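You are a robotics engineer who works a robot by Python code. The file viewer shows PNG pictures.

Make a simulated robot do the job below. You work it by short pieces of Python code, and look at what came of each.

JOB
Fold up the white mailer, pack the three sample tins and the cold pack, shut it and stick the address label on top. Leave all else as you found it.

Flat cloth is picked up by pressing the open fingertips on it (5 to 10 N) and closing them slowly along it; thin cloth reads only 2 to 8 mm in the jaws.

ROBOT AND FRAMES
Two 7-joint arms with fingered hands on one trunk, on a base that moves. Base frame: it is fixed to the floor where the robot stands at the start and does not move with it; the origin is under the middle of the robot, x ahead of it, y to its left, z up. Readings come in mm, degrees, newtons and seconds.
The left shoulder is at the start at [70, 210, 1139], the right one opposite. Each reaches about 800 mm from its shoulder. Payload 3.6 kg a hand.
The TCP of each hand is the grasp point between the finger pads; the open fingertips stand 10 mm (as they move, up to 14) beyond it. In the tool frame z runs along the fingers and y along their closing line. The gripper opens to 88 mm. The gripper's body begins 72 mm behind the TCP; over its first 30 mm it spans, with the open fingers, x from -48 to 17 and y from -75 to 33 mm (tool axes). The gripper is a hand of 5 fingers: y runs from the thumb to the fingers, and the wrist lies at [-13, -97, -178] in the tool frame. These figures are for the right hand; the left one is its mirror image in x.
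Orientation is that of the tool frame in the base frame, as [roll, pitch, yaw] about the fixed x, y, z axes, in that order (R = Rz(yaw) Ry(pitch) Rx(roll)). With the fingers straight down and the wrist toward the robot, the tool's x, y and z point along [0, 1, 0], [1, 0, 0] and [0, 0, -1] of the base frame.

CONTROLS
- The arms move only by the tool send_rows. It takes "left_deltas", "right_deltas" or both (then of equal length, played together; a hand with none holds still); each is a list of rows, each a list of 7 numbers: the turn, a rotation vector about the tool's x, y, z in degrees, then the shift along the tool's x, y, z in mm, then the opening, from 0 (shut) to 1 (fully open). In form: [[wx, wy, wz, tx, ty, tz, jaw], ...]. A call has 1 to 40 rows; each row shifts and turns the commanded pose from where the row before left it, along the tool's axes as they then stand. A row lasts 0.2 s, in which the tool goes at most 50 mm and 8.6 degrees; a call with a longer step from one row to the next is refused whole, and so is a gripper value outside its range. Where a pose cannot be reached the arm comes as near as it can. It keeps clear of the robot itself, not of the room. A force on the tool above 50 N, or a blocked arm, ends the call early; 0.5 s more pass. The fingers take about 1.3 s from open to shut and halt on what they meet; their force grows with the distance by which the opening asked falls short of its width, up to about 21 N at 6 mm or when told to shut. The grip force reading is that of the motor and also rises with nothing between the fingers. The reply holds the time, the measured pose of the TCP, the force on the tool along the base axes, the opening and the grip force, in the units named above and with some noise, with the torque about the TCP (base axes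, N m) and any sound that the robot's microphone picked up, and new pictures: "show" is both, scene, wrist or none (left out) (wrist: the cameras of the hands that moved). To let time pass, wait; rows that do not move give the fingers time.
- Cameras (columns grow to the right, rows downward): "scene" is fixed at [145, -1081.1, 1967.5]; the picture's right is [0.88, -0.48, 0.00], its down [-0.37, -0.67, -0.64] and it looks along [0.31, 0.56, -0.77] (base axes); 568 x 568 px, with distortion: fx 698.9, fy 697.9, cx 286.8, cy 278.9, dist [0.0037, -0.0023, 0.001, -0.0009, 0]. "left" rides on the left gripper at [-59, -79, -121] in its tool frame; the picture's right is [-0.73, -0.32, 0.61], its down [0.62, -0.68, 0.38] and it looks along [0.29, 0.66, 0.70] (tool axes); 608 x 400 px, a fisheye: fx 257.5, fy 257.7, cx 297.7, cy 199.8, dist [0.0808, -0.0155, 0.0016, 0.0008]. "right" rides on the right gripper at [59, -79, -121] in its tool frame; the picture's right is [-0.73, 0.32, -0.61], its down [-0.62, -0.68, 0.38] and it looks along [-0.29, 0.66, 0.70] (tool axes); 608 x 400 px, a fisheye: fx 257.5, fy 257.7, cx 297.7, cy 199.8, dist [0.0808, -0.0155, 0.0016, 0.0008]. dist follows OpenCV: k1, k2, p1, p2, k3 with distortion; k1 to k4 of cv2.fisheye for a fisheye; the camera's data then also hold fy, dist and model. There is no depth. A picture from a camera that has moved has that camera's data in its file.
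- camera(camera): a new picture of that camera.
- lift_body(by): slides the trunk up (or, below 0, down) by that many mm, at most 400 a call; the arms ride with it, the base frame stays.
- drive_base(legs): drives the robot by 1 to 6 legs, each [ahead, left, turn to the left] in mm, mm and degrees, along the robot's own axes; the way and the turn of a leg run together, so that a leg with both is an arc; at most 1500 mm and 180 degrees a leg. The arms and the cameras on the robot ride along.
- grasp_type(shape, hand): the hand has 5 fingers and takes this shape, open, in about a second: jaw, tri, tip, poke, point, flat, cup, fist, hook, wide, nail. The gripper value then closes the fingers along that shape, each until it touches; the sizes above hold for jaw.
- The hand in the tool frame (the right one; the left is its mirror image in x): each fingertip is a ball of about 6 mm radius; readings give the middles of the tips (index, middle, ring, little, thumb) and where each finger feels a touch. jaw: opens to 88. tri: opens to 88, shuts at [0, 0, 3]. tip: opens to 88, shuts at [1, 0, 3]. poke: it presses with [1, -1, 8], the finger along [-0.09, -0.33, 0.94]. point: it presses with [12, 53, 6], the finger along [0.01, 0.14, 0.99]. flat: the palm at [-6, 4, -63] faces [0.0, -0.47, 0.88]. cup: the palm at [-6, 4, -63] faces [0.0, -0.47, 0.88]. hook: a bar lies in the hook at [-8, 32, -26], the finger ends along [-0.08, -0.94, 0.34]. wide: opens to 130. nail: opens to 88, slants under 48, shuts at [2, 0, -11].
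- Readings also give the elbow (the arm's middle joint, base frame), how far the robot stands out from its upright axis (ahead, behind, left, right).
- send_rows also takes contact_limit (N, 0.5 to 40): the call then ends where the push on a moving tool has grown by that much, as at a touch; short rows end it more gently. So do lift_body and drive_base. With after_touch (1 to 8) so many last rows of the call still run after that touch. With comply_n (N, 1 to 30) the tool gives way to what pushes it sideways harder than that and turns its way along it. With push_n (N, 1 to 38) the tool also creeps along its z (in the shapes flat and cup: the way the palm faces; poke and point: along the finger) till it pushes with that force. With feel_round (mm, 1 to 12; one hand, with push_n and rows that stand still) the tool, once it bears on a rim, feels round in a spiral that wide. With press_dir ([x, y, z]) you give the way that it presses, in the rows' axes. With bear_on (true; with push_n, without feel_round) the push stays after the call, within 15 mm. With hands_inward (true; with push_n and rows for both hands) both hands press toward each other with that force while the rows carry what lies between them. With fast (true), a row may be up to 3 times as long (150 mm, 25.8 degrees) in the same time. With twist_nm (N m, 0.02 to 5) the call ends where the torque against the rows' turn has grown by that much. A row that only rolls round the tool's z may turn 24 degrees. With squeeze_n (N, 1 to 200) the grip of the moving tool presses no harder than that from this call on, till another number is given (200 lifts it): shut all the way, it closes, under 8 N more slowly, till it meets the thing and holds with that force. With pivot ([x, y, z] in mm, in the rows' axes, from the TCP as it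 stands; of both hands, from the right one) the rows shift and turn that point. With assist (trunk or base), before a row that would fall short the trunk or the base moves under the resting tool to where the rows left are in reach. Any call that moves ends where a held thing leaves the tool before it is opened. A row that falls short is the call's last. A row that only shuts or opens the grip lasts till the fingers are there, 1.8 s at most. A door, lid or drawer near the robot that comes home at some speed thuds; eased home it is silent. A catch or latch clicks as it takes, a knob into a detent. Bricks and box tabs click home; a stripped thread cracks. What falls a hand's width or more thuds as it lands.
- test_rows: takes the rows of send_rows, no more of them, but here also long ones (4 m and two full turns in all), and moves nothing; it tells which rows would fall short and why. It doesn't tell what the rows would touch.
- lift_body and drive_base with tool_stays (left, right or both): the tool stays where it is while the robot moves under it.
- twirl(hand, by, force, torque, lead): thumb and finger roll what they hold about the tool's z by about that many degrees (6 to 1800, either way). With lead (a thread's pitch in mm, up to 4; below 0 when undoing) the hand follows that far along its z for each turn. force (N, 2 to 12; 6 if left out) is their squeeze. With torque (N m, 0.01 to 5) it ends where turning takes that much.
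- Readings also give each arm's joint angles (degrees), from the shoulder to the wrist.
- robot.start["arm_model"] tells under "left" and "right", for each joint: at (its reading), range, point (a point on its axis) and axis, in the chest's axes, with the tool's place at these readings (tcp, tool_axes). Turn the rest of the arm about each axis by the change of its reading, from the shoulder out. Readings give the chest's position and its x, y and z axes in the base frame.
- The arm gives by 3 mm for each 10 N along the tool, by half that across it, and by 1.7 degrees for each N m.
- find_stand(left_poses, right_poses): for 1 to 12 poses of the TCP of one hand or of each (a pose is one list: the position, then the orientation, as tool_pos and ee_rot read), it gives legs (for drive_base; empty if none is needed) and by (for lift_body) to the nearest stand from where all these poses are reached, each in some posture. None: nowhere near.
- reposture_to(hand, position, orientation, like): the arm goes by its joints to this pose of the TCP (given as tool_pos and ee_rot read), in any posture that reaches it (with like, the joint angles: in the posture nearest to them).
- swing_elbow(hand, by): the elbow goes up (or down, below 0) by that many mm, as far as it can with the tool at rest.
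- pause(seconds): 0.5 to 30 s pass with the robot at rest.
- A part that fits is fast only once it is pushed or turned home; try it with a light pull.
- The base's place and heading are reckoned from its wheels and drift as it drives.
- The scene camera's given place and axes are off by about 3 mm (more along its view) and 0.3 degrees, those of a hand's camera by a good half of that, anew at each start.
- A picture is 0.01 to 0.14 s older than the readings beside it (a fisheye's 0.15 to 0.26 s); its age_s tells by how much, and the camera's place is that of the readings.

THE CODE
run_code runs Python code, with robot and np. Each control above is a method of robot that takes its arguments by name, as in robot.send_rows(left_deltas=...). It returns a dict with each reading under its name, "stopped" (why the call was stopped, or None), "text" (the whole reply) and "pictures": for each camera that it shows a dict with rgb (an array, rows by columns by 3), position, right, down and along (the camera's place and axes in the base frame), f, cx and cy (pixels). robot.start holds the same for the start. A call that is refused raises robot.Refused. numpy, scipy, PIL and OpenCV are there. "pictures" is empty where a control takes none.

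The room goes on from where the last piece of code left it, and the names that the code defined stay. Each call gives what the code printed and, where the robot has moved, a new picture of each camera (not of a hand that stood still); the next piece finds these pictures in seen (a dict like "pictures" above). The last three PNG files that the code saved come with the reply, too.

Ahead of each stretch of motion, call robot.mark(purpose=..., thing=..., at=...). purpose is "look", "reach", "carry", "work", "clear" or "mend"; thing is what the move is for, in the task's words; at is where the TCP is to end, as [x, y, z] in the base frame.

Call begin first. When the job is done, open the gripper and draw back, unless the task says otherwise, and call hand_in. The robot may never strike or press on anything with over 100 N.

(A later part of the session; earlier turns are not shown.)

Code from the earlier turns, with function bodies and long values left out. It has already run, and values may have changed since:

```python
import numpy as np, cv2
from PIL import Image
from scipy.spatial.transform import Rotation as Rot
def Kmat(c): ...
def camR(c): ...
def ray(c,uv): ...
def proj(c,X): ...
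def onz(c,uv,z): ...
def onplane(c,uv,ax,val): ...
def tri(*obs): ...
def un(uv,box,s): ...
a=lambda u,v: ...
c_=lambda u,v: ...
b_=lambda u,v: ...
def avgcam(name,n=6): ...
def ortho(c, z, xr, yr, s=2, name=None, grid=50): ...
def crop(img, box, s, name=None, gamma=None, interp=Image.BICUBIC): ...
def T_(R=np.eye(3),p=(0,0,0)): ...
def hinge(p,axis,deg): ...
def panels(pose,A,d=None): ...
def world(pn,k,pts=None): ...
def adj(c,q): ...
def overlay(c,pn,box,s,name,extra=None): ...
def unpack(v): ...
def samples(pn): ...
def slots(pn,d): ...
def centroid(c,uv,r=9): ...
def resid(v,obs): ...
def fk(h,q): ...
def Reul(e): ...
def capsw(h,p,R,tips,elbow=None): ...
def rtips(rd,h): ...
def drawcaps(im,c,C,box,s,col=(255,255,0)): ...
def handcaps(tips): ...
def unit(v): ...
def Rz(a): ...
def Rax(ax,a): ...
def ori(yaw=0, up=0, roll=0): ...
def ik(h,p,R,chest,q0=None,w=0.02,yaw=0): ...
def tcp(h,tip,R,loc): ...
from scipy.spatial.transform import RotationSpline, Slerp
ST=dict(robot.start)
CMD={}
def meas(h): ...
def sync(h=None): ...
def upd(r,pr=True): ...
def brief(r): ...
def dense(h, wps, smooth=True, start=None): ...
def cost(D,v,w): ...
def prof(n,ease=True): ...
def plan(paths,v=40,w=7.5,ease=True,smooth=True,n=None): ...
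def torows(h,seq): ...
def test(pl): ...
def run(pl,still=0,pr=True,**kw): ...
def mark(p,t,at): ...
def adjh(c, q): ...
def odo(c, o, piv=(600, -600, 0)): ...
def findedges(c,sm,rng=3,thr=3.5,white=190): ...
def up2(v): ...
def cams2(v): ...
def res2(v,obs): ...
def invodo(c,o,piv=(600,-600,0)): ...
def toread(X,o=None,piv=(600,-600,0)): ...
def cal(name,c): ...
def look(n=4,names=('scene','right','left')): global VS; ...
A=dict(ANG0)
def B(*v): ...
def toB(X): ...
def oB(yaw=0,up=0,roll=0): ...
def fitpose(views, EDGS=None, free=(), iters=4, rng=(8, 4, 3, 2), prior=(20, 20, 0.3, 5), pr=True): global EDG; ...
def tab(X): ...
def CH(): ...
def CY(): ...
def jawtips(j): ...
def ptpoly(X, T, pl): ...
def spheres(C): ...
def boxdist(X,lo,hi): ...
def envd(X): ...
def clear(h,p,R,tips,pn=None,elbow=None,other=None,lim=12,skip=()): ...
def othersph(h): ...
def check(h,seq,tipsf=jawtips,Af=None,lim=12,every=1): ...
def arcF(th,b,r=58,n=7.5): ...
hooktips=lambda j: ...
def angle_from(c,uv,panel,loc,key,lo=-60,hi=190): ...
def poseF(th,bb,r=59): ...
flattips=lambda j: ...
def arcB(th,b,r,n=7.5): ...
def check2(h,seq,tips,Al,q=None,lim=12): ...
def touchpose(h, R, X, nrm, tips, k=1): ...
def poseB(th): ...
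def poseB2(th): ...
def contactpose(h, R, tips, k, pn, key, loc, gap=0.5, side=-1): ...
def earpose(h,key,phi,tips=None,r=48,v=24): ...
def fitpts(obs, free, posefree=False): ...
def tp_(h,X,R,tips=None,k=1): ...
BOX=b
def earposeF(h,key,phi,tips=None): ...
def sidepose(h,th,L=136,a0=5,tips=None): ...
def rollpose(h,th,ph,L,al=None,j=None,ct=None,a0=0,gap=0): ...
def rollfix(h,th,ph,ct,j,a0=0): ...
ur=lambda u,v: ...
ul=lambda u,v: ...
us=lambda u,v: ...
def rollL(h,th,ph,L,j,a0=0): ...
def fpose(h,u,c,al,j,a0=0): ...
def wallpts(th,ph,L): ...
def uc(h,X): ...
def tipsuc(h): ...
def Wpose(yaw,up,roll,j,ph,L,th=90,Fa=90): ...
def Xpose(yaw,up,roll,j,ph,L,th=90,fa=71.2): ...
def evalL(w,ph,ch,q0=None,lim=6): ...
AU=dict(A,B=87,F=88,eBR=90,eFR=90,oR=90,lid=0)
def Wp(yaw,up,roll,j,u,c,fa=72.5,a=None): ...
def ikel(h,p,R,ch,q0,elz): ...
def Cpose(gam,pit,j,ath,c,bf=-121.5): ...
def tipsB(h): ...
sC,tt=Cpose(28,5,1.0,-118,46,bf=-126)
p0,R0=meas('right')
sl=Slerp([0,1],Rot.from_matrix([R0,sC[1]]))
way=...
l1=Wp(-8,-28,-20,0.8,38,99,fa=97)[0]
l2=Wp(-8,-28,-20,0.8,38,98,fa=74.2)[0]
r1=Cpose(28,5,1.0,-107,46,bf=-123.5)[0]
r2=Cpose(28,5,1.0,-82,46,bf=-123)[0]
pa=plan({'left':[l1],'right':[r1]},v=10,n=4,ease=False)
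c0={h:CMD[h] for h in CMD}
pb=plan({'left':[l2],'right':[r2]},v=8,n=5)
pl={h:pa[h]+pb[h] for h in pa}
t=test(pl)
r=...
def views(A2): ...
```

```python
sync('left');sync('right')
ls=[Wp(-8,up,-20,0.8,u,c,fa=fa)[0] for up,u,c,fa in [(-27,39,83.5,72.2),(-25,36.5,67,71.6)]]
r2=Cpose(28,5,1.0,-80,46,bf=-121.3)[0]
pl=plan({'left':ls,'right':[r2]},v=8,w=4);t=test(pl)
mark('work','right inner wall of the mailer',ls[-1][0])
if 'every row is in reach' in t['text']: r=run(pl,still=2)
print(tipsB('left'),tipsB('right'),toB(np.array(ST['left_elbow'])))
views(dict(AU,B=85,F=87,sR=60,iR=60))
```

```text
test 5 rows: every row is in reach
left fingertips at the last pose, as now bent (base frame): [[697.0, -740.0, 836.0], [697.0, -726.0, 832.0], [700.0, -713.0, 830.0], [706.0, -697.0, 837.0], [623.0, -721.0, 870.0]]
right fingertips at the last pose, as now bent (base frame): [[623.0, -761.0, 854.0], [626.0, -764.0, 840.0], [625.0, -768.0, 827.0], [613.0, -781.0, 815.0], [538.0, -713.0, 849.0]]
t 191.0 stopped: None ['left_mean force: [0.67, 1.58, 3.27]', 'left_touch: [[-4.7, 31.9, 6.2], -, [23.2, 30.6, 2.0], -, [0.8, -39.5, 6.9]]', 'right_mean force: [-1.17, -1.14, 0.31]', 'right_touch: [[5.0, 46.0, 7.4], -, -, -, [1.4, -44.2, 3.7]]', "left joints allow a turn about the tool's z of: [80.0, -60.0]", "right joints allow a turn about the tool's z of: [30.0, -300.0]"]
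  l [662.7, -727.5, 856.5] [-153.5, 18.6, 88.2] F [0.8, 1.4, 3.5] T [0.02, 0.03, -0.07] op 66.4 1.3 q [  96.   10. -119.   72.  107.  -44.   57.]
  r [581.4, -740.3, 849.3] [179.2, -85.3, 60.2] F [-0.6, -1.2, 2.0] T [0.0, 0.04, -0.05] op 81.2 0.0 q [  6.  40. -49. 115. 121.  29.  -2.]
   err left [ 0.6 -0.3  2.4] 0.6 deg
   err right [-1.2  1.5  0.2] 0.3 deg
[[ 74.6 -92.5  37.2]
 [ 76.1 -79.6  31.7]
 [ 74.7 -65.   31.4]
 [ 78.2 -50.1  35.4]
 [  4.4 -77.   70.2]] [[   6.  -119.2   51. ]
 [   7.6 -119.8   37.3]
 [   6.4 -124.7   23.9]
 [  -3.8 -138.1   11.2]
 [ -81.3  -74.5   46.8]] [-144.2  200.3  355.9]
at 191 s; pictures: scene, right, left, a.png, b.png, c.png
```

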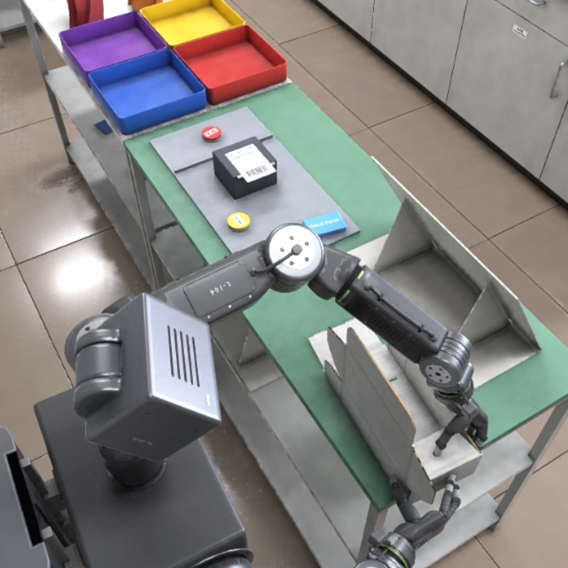

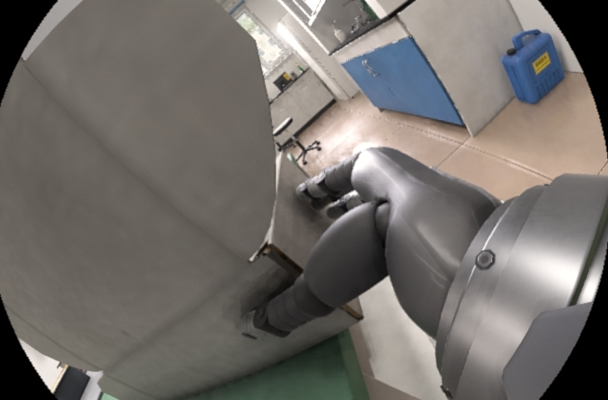

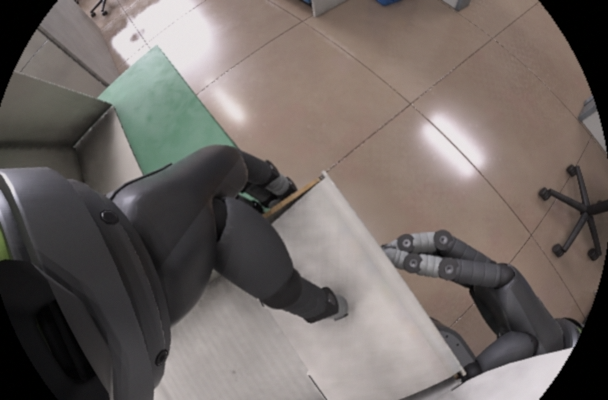

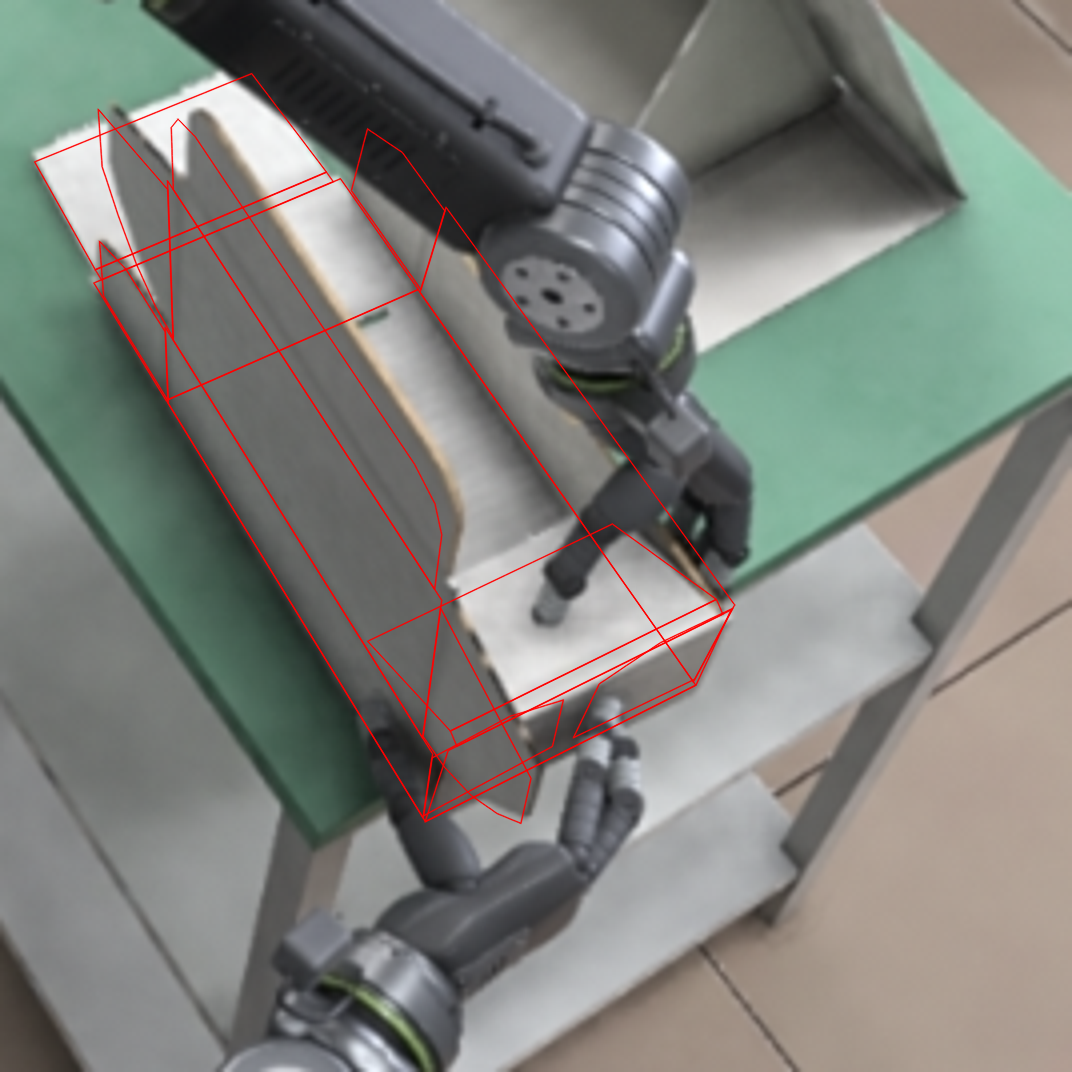

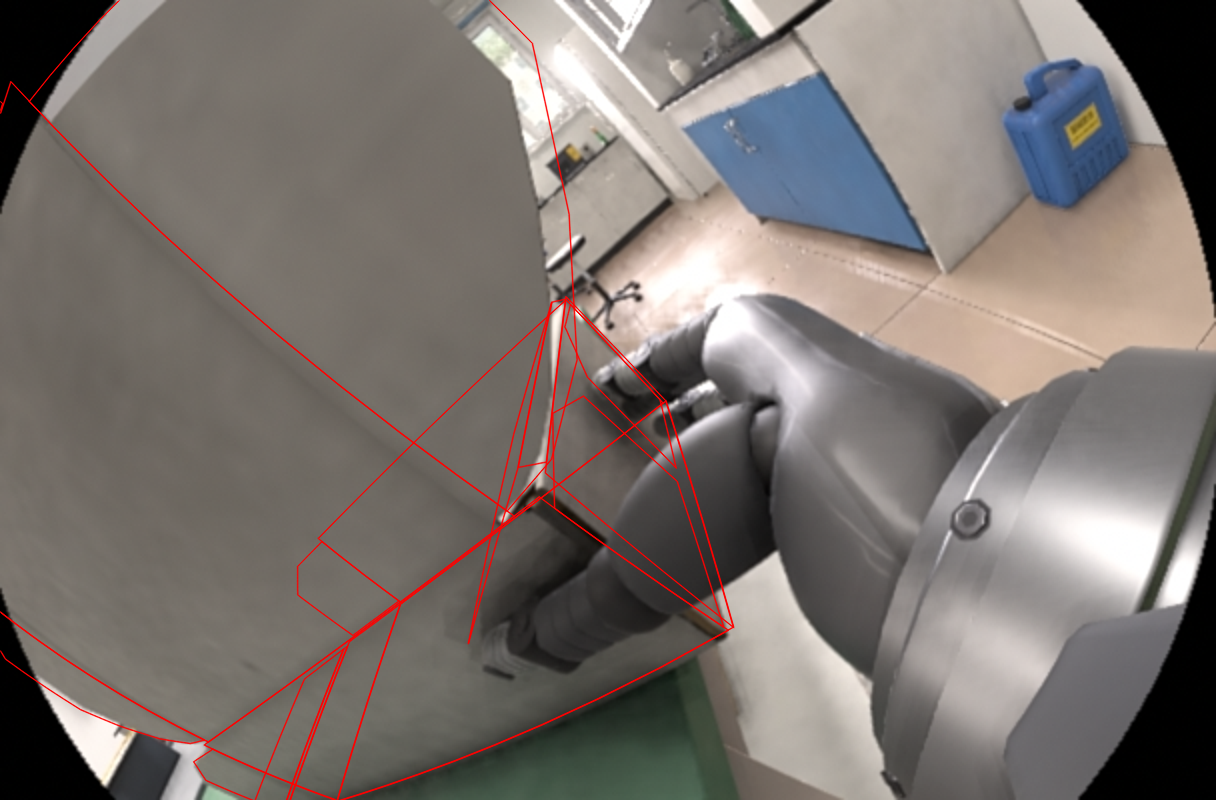

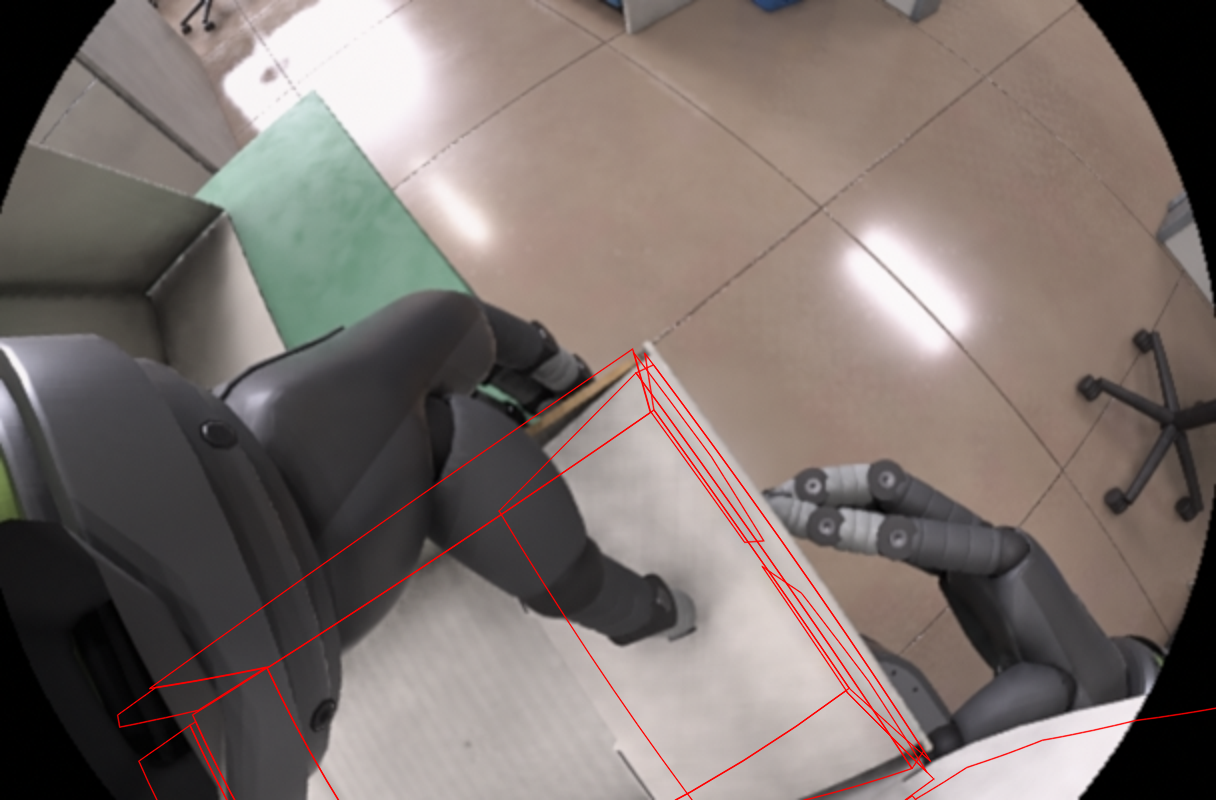

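```python
ls=[Wp(-8,up,-20,0.8,u,c,a=a_)[0] for up,u,c,a_ in [(-23,32,58,3.5),(-21,24,51,3),(-19.5,13,47.5,2.5)]]
pl=plan({'left':ls},v=6,w=4);t=test(pl)
mark('work','right inner wall of the mailer',ls[-1][0])
if 'every row is in reach' in t['text']: r=run(pl,still=2,contact_limit=16)
print([l for l in r['text'].split('\n') if 'sound' in l.lower() or 'click' in l.lower()], r.keys())
print(tipsB('left'),tipsB('right'),toB(np.array(ST['left_elbow'])))
views(dict(AU,B=87,F=89,sR=88,iR=88))
```

```text
test 7 rows: every row is in reach
left fingertips at the last pose, as now bent (base frame): [[697.0, -764.0, 824.0], [698.0, -751.0, 820.0], [699.0, -736.0, 818.0], [705.0, -721.0, 824.0], [620.0, -745.0, 850.0]]
t 195.9 stopped: None ['left_mean force: [1.96, 5.21, 2.57]', 'left_touch: [-, -, -, -, [-0.4, -41.6, 5.4]]', 'right_mean force: [-1.53, -4.53, -0.07]', 'right_touch: [[5.3, 46.1, 6.2], [-9.8, 46.7, 8.0], -, -, [1.4, -42.7, 2.5]]', "left joints allow a turn about the tool's z of: [80.0, -60.0]"]
  l [660.5, -747.5, 840.6] [-159.3, 19.0, 85.8] F [1.7, 6.1, 2.7] T [-0.04, 0.1, -0.26] op 71.1 0.0 q [  94.    9. -119.   75.   96.  -40.   66.]
  r [583.1, -741.6, 849.2] [179.4, -85.3, 59.7] F [-0.7, -4.8, -0.7] T [-0.01, -0.01, -0.2] op 75.4 0.0 q [  5.  40. -49. 115. 121.  30.  -3.]
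   err left [-0.1  3.4  2.2] 0.5 deg
[] dict_keys(['stopped', 'text', 'time_s', 'left_tool_pos', 'left_ee_rot', 'left_force', 'left_mean force', 'left_torque', 'left_opening', 'left_finger_force', 'left_shape', 'left_fingertips', 'left_touch', 'left_joint angles', 'left_elbow', 'right_tool_pos', 'right_ee_rot', 'right_force', 'right_mean force', 'right_torque', 'right_opening', 'right_finger_force', 'right_shape', 'right_fingertips', 'right_touch', 'right_joint angles', 'right_elbow', "left joints allow a turn about the tool's z of", 'trunk travel left (down, up)', 'robot x, y, heading', 'stands out', 'chest position', 'chest axes', 'pictures'])
[[  78.4 -114.1   22.3]
 [  78.8 -100.5   18.7]
 [  80.7  -86.5   16.3]
 [  85.4  -71.    23.4]
 [   2.3  -94.6   48.5]] [[   7.7 -120.6   50.8]
 [   8.6 -121.    36.2]
 [   8.  -126.2   23.7]
 [  -2.3 -139.5   11.1]
 [ -77.1  -77.    45.6]] [-140.1  187.7  346.6]
at 196 s; pictures: scene, right, left, a.png, b.png, c.png
```

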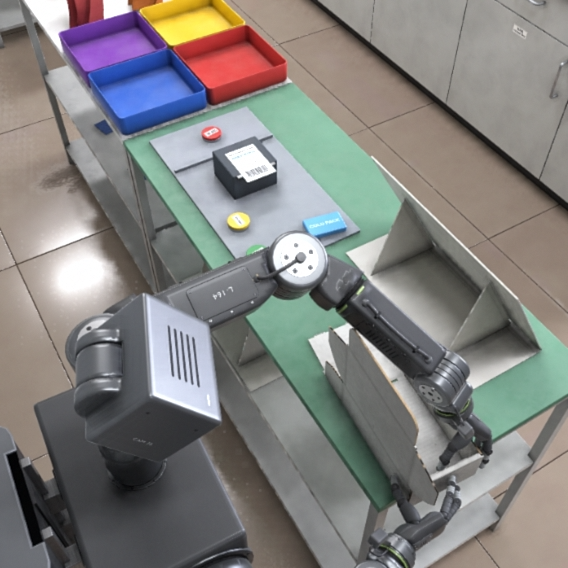

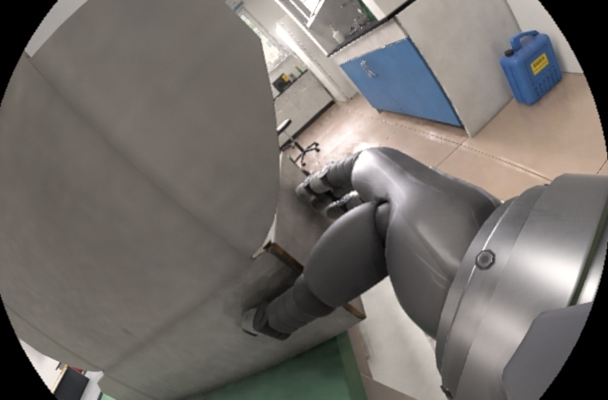

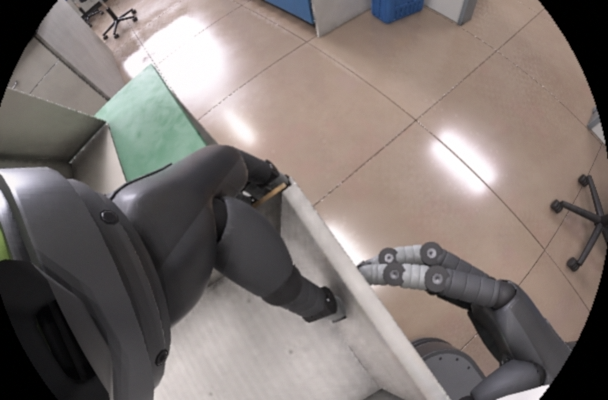

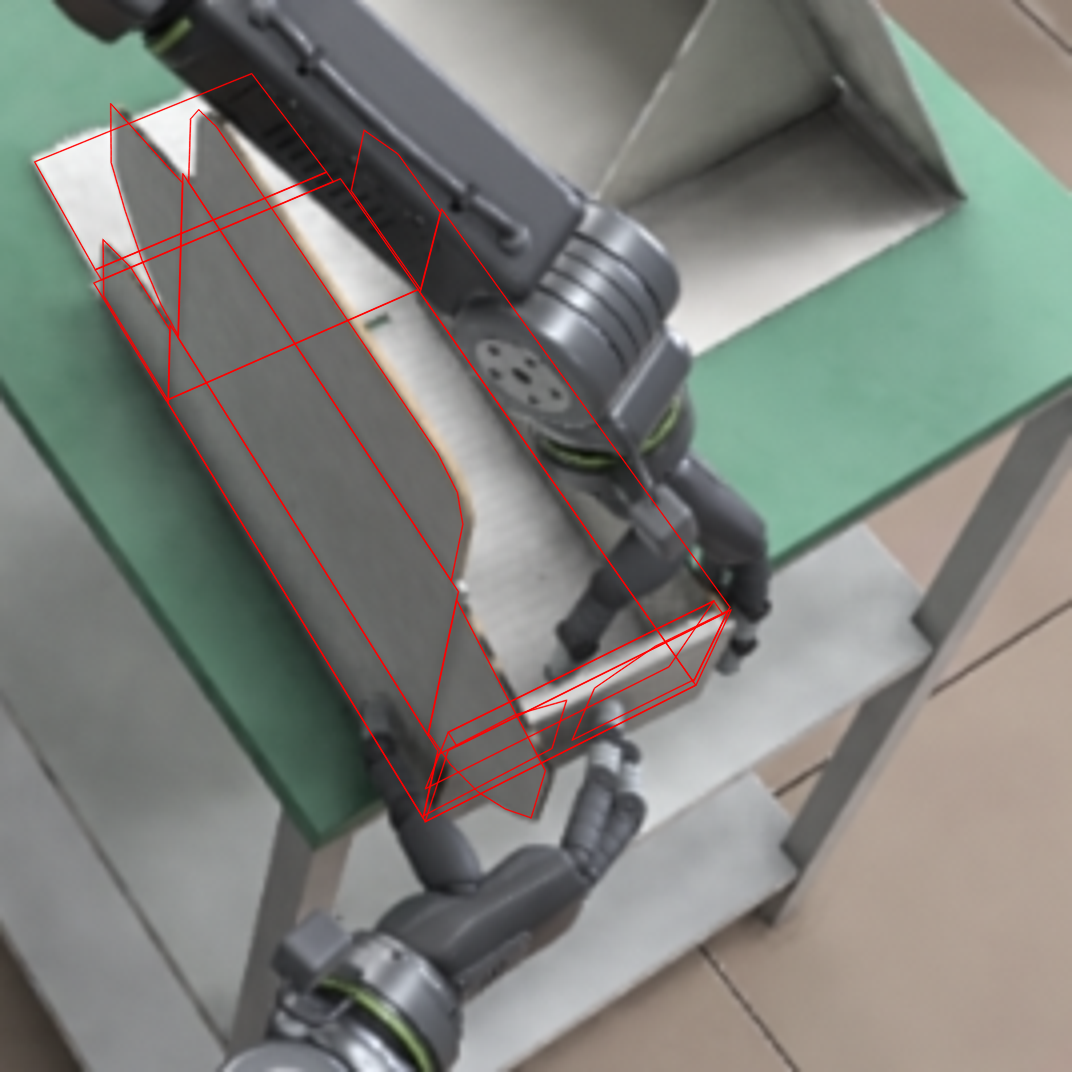

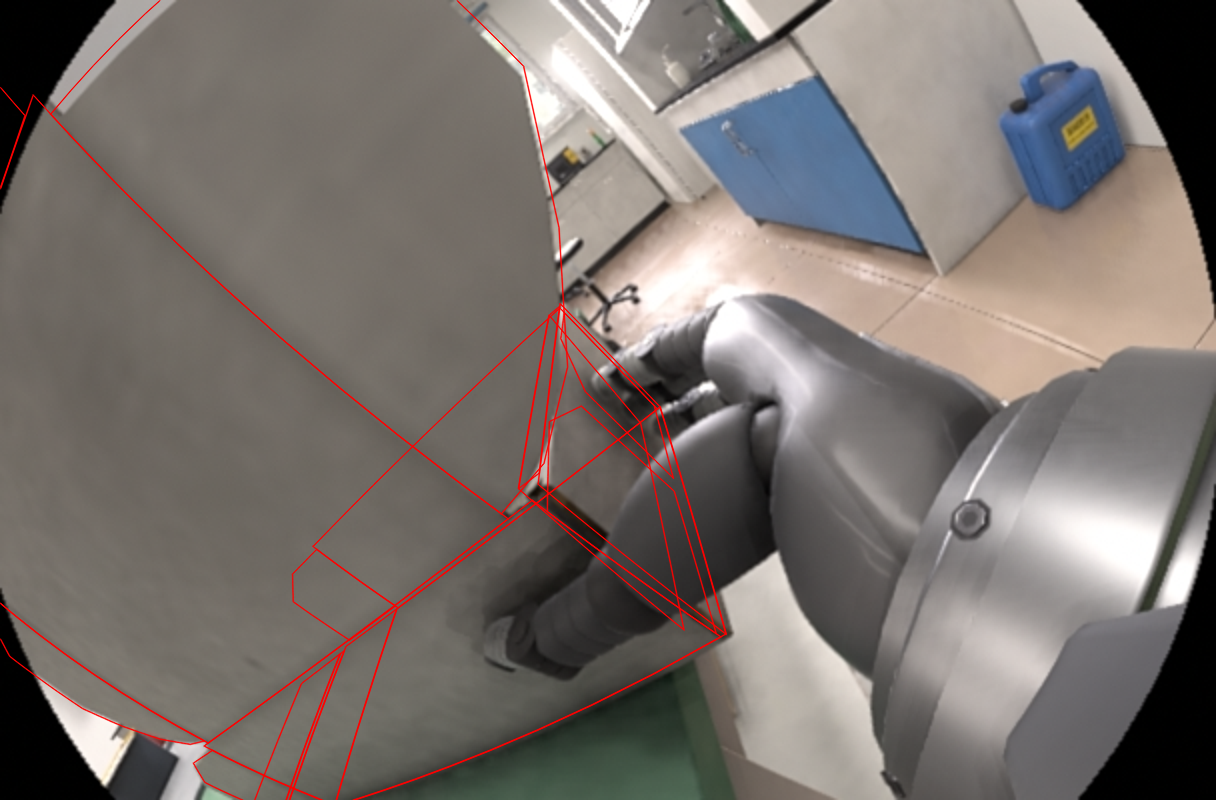

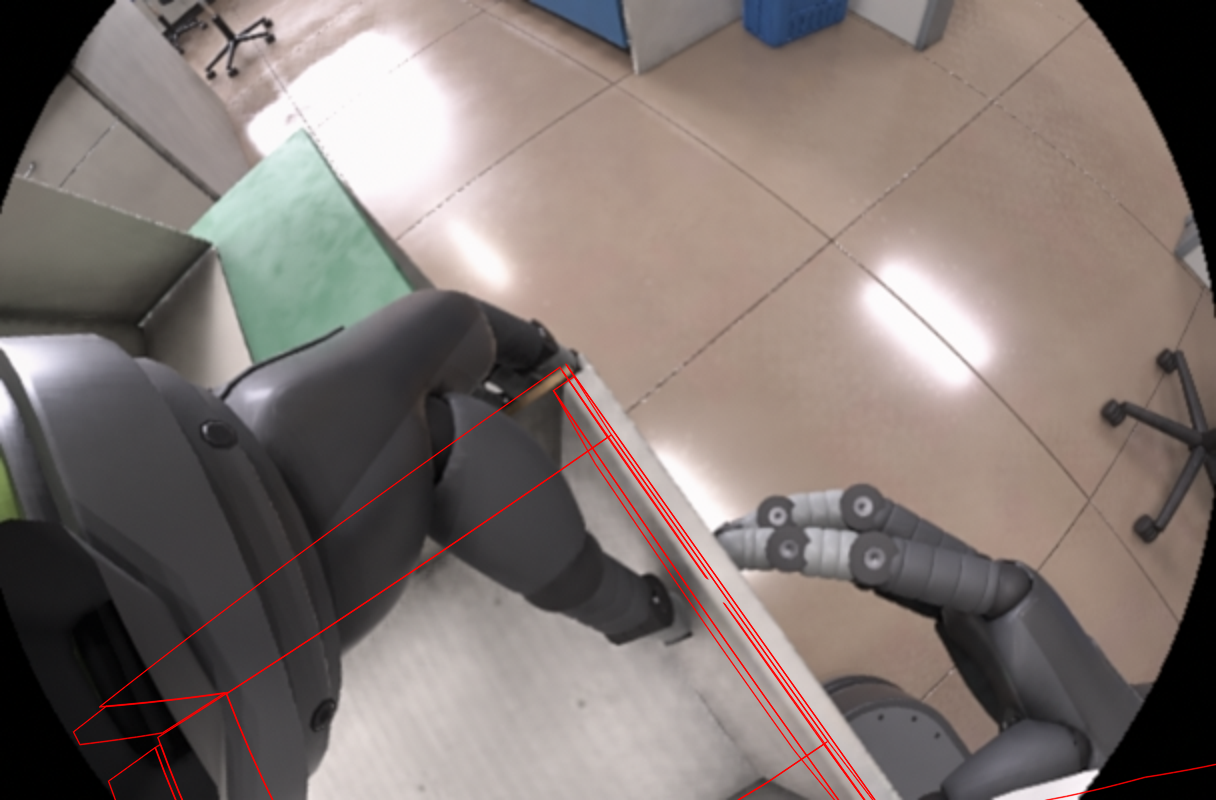

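```python
ls=[Wp(-8,-19.5,-20,0.8,4,46,a=2.0)[0]]
pl=plan({'left':ls},v=3,w=4,n=4,ease=False)
r=run(pl,still=2,contact_limit=11)
print(r['text'])
print(tipsB('left'),tipsB('right'))
look(3)
crop(VS['left']['rgb'],(240,160,480,400),5,'a.png');crop(VS['scene']['rgb'],(400,420,510,530),10,'b.png');crop(VS['right']['rgb'],(200,120,420,340),5,'c.png')
```

```text
t 200.2 stopped: None ['left_mean force: [3.72, 15.29, 5.86]', 'left_touch: [-, -, -, -, [-0.3, -44.9, 6.2]]', 'right_mean force: [-3.42, -13.23, -0.5]', 'right_touch: [[5.5, 47.1, 5.0], [-7.8, 48.7, 7.5], -, -, [1.4, -43.2, 2.5]]', "left joints allow a turn about the tool's z of: [80.0, -60.0]"]
  l [660.9, -755.4, 838.9] [-159.0, 19.1, 85.2] F [2.0, 16.4, 4.6] T [-0.1, 0.24, -0.73] op 69.9 0.0 q [  94.    8. -119.   73.   96.  -40.   64.]
  r [582.6, -744.7, 849.1] [-179.4, -85.3, 57.8] F [-2.2, -13.8, -2.0] T [0.07, 0.06, -0.48] op 76.1 0.1 q [  5.  40. -49. 115. 121.  30.  -3.]
   err left [1.2 4.4 2. ] 1.2 deg
time_s: 200.2
left_tool_pos: [660.9, -755.4, 838.9]
left_ee_rot: [-159.0, 19.1, 85.2]
left_force: [2.0, 16.4, 4.6]
left_mean force: [3.72, 15.29, 5.86]
left_torque: [-0.1, 0.24, -0.73]
left_opening: 69.9
left_finger_force: 0.0
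left_shape: jaw
left_fingertips: [[-5.1, 40.9, 3.7], [8.9, 40.6, 2.8], [23.0, 41.2, 0.1], [35.4, 41.0, -12.5], [2.4, -42.6, 2.4]]
left_touch: [-, -, -, -, [-0.3, -44.9, 6.2]]
left_joint angles: [93.7, 7.6, -118.6, 73.2, 96.5, -40.2, 64.5]
left_elbow: [492.6, -451.9, 1145.3]
right_tool_pos: [582.6, -744.7, 849.1]
right_ee_rot: [-179.4, -85.3, 57.8]
right_force: [-2.2, -13.8, -2.0]
right_mean force: [-3.42, -13.23, -0.5]
right_torque: [0.07, 0.06, -0.48]
right_opening: 76.1
right_finger_force: 0.1
right_shape: jaw
right_fingertips: [[4.6, 48.4, 2.1], [-9.3, 51.2, 3.3], [-22.6, 50.9, -0.3], [-36.6, 48.1, -15.8], [0.5, -48.3, 1.2]]
right_touch: [[5.5, 47.1, 5.0], [-7.8, 48.7, 7.5], -, -, [1.4, -43.2, 2.5]]
right_joint angles: [4.9, 40.2, -48.6, 115.4, 121.0, 30.4, -2.6]
right_elbow: [213.3, -1065.4, 893.7]
left joints allow a turn about the tool's z of: [80.0, -60.0]
trunk travel left (down, up): [-675.0, 265.0]
robot x, y, heading: [107.6, -671.3, -0.6]
stands out: [622.0, 267.0, 300.0, 467.0]
chest position: [112.6, -672.8, 1141.6]
chest axes: [[0.9999, -0.016, -0.0021], [0.016, 0.9999, 0.0004], [0.002, -0.0004, 1.0]]
[[  79.  -122.4   20.5]
 [  79.5 -108.9   16.8]
 [  81.6  -94.9   14.3]
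 [  86.5  -79.4   21.5]
 [   2.2 -102.3   47.4]] [[   7.4 -124.6   50.5]
 [   9.9 -125.8   36.5]
 [   7.3 -129.8   23.6]
 [  -3.2 -143.    10.9]
 [ -77.9  -78.9   46.5]]
at 201 s; pictures: scene, right, left, a.png, b.png, c.png
```

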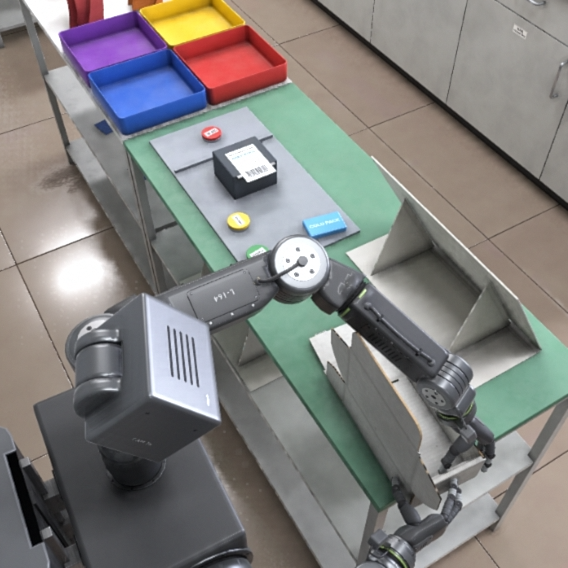

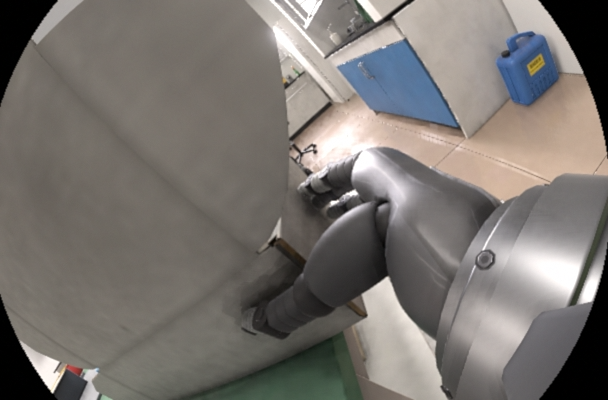

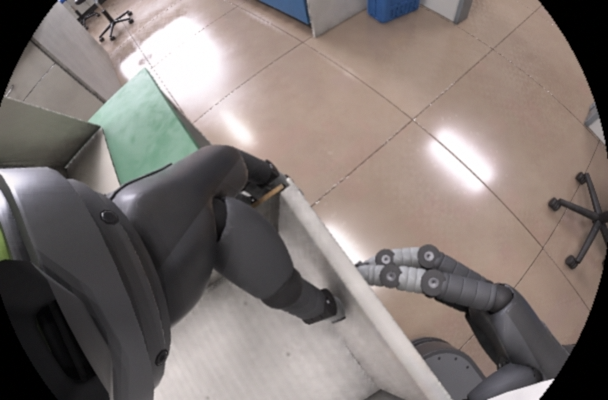

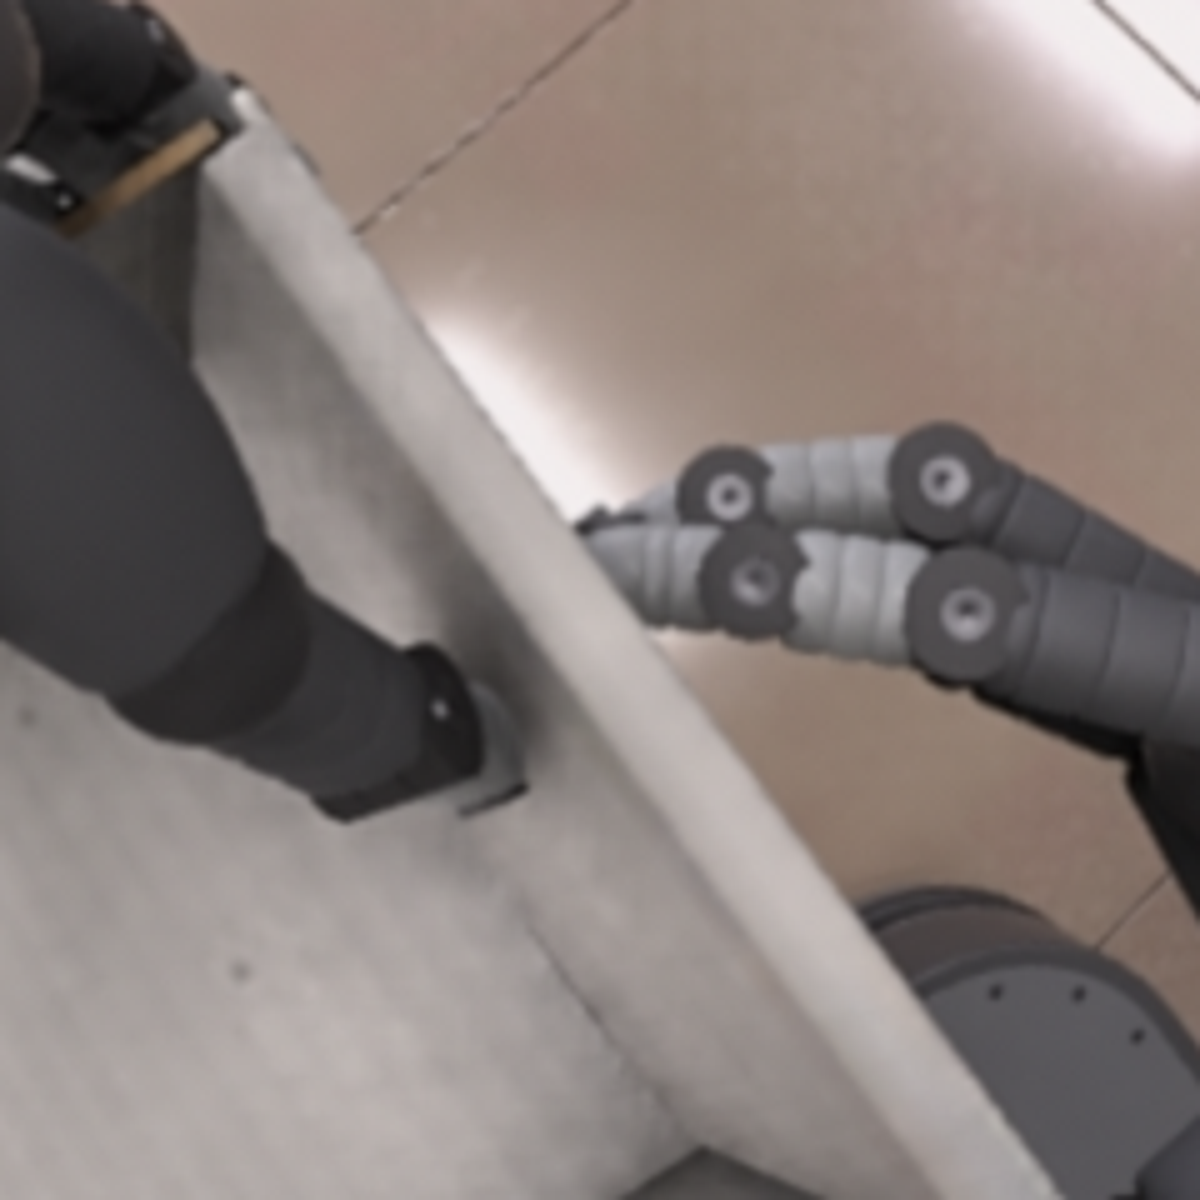

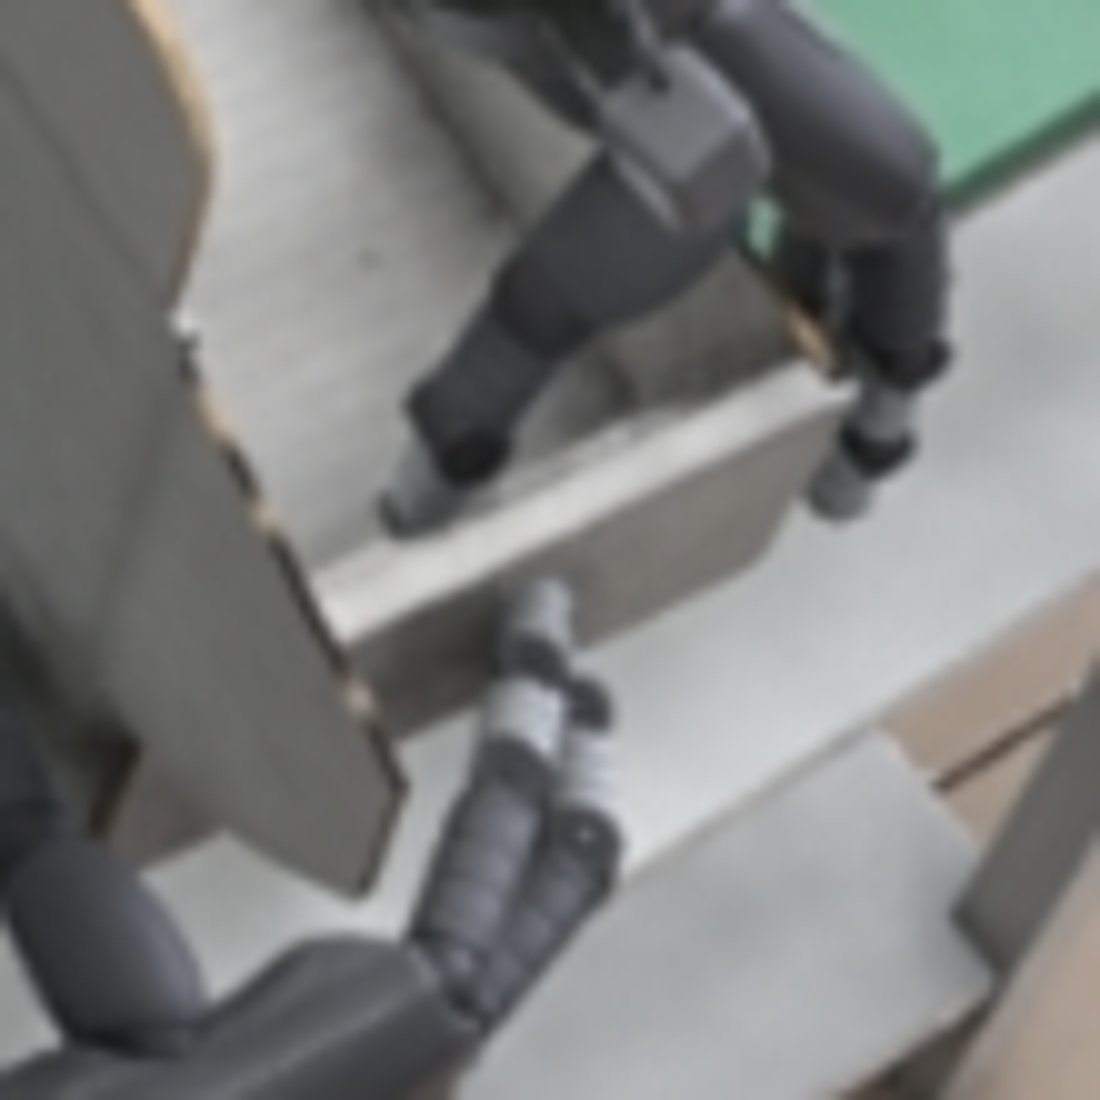

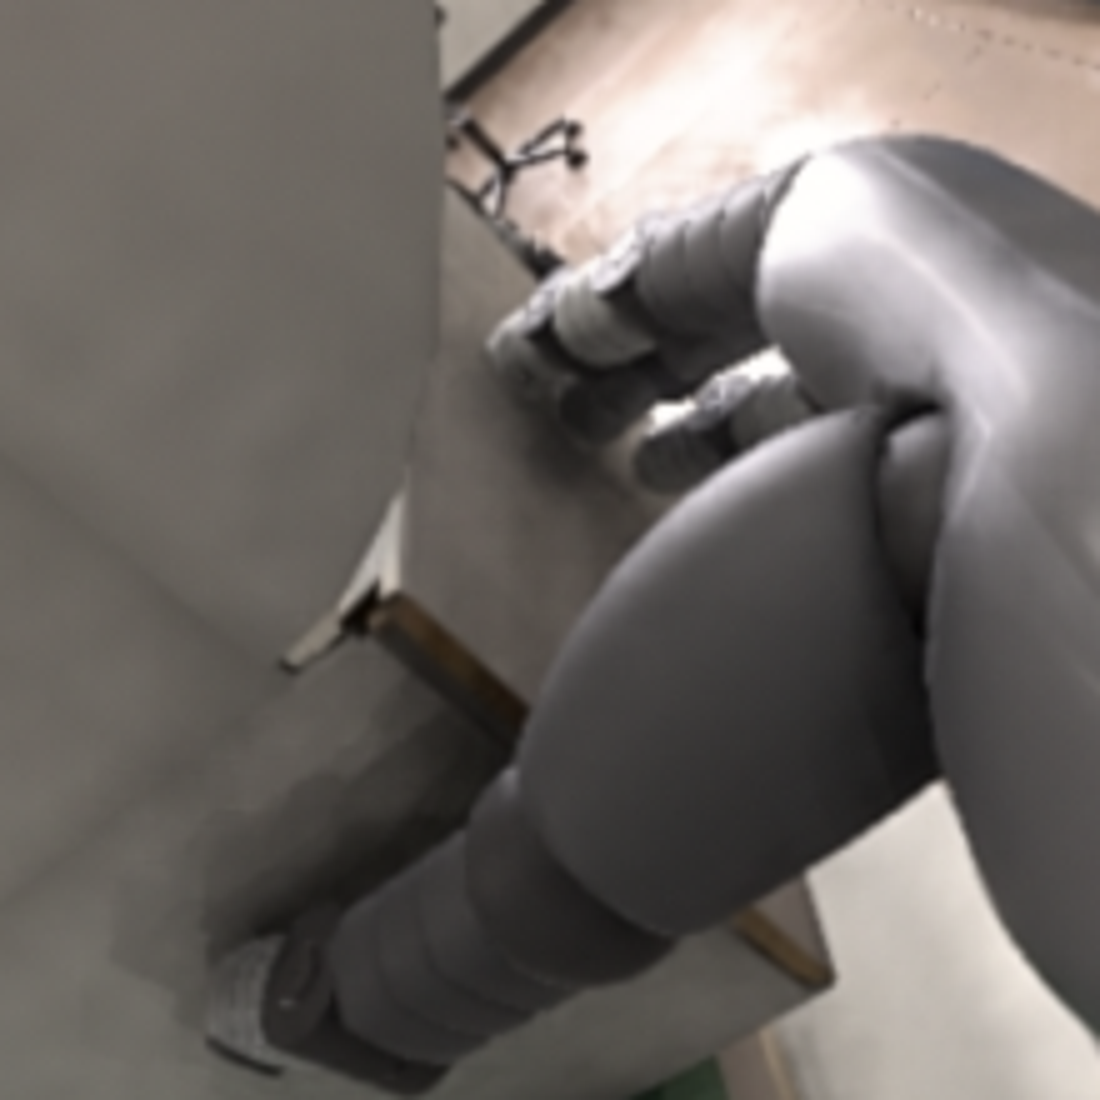

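```python
Lc=VS['left'];ul=lambda u,v:un((u,v),(240,160),5)
for nm,uv,c_ in [('tab a',(527,925),0),('tab b',(640,1070),0),('corner',(705,1150),1),('spine in near',(940,1200),73),('spine out near',(1055,1200),73),('spine in far',(205,165),73),('spine out far',(275,130),73),('outer top far',(245,92),72)]:
    print(nm,np.round(toB(onz(Lc,ul(*uv),803+c_)),1))
Sc=VS['scene'];us=lambda u,v:un((u,v),(400,420),10)
for nm,uv,c_ in [('outer bottom far',(755,565),-1),('outer top far',(850,388),72),('spine in far',(800,362),73),('mark',(625,430),1),('base/front',(500,210),0)]:
    print(nm,np.round(toB(onz(Sc,us(*uv),803+c_)),1))
Rr=VS['right'];ur=lambda u,v:un((u,v),(200,120),5)
print(np.round(toB(onz(Rr,ur(832,985),803-2)),1))
im=VS['left']['rgb'][280:400,290:440].astype(float);lo,hi=np.percentile(im,[8,97]);Image.fromarray(np.clip((im-lo)/(hi-lo)*255,0,255).astype(np.uint8)).resize((1200,960),Image.BICUBIC).save('a.png')
```

```text
tab a [-24.3 -90.6   0. ]
tab b [-51.1 -91.6   0. ]
corner [-66.2 -92.4   1. ]
spine in near [ -54.2 -115.7   73. ]
spine out near [ -61.5 -123.8   73. ]
spine in far [  65.  -116.7   73. ]
spine out far [  63.6 -124.4   73. ]
outer top far [  69.5 -124.3   72. ]
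outer bottom far [  67.2 -122.7   -1. ]
outer top far [  67.  -124.6   72. ]
spine in far [  61.8 -117.4   73. ]
mark [ 60.6 -92.4   1. ]
base/front [ 65.6 -46.9   0. ]
[ -70.3 -117.1   -2. ]
at 201 s; pictures: a.png
```

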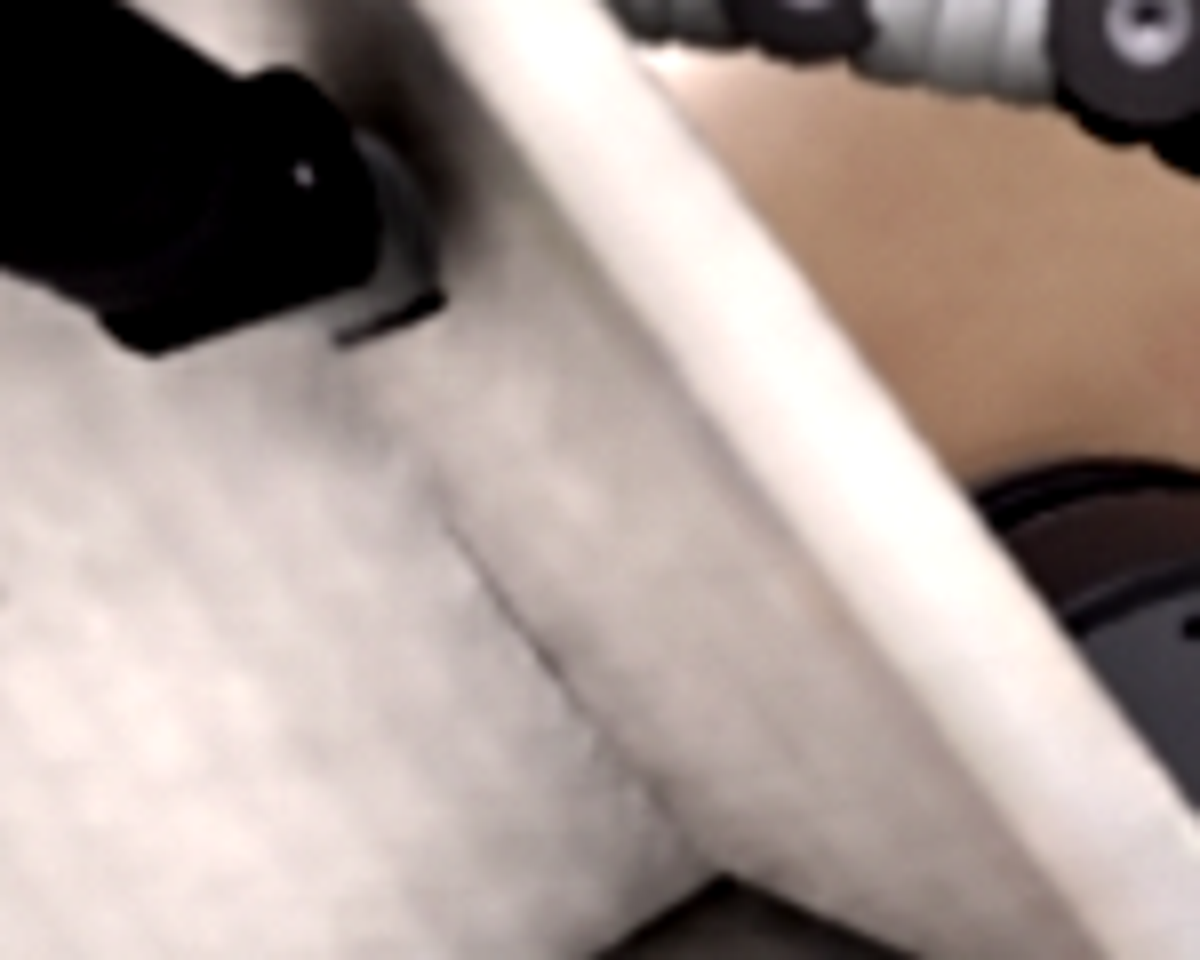

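```python
ls=[Wp(-8,-18,-19,0.8,14,46,a=4)[0],Wp(-8,-12,-14,0.8,18,36,a=9)[0],Wp(-8,-7,-10,0.8,21.5,26,a=14)[0]]
q=check2('left',ls,jawtips,[dict(AU,sR=80,iR=82,oR=88)]*3,lim=8)
pl=plan({'left':ls},v=7,w=4);t=test(pl)
mark('work','right inner wall of the mailer',ls[-1][0])
if 'every row is in reach' in t['text']: r=run(pl,still=2,contact_limit=8)
print(tipsB('left'),tipsB('right'),toB(np.array(ST['left_elbow'])))
look(3)
crop(VS['left']['rgb'],(200,160,480,400),4,'a.png');crop(VS['scene']['rgb'],(300,280,568,548),4,'b.png')
```

```text
0 {'F': 88, 'B': 87, 'lid': 0, 'tuck': 0, 'eFL': 0, 'eBL': 0, 'oL': 0, 'sL': 0, 'iL': 0, 'dL': 0, 'eFR': 90, 'eBR': 90, 'oR': 88, 'sR': 80, 'iR': 82, 'dR': 0} [  44. -105.   35.] q [  91.    9. -115.   75.   88.  -42.   69.] e0 m32 ['F-palm -1', 'tuck-forearm -26', 'eFR-t0 4', 'oR-t0 4', 'iR-t4 -7']
1 {'F': 88, 'B': 87, 'lid': 0, 'tuck': 0, 'eFL': 0, 'eBL': 0, 'oL': 0, 'sL': 0, 'iL': 0, 'dL': 0, 'eFR': 90, 'eBR': 90, 'oR': 88, 'sR': 80, 'iR': 82, 'dR': 0} [  50. -101.   29.] q [  90.   10. -114.   78.   74.  -45.   75.] e0 m33 ['F-palm -0', 'tuck-forearm -35', 'sR-palm 7', 'iR-t4 -7']
2 {'F': 88, 'B': 87, 'lid': 0, 'tuck': 0, 'eFL': 0, 'eBL': 0, 'oL': 0, 'sL': 0, 'iL': 0, 'dL': 0, 'eFR': 90, 'eBR': 90, 'oR': 88, 'sR': 80, 'iR': 82, 'dR': 0} [ 55. -98.  23.] q [  88.   10. -112.   80.   63.  -48.   80.] e0 m33 ['F-palm -2', 'lid-forearm -1', 'tuck-forearm -43', 'sR-palm 4', 'iR-t4 -7']
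test 7 rows: every row is in reach
left fingertips at the last pose, as now bent (base frame): [[712.0, -756.0, 820.0], [715.0, -743.0, 817.0], [717.0, -729.0, 818.0], [721.0, -714.0, 827.0], [633.0, -734.0, 829.0]]
t 205.2 stopped: None ['left_mean force: [-2.82, 7.96, 6.06]', 'left_touch: [-, -, -, -, [-4.7, -40.6, 7.1]]', 'right_mean force: [0.99, -9.8, -0.1]', 'right_touch: [[6.1, 45.8, 5.7], [-7.1, 48.7, 7.7], -, -, [0.4, -42.6, 2.5]]', "left joints allow a turn about the tool's z of: [30.0, -70.0]"]
  l [673.3, -741.1, 828.2] [-172.6, 10.2, 80.2] F [-3.5, 6.2, 5.5] T [0.03, 0.21, -0.29] op 70.2 0.1 q [  92.    9. -117.   81.   66.  -44.   82.]
  r [583.4, -744.6, 849.5] [175.9, -85.2, 62.7] F [0.9, -9.8, -0.4] T [-0.02, 0.02, -0.21] op 74.4 0.1 q [  6.  40. -49. 116. 122.  30.  -3.]
   err left [-0.8  2.5  2.3] 0.6 deg
[[  93.2 -107.    17.3]
 [  94.8  -93.1   15.7]
 [  97.5  -79.    15.8]
 [ 100.7  -64.9   25.9]
 [  15.5  -91.6   26.7]] [[   7.9 -123.6   52. ]
 [   8.4 -124.    37.4]
 [   8.3 -129.6   24.3]
 [  -2.  -142.9   11.6]
 [ -76.6  -79.2   46.7]] [-143.4  193.4  333. ]
at 206 s; pictures: scene, left, a.png, b.png
```

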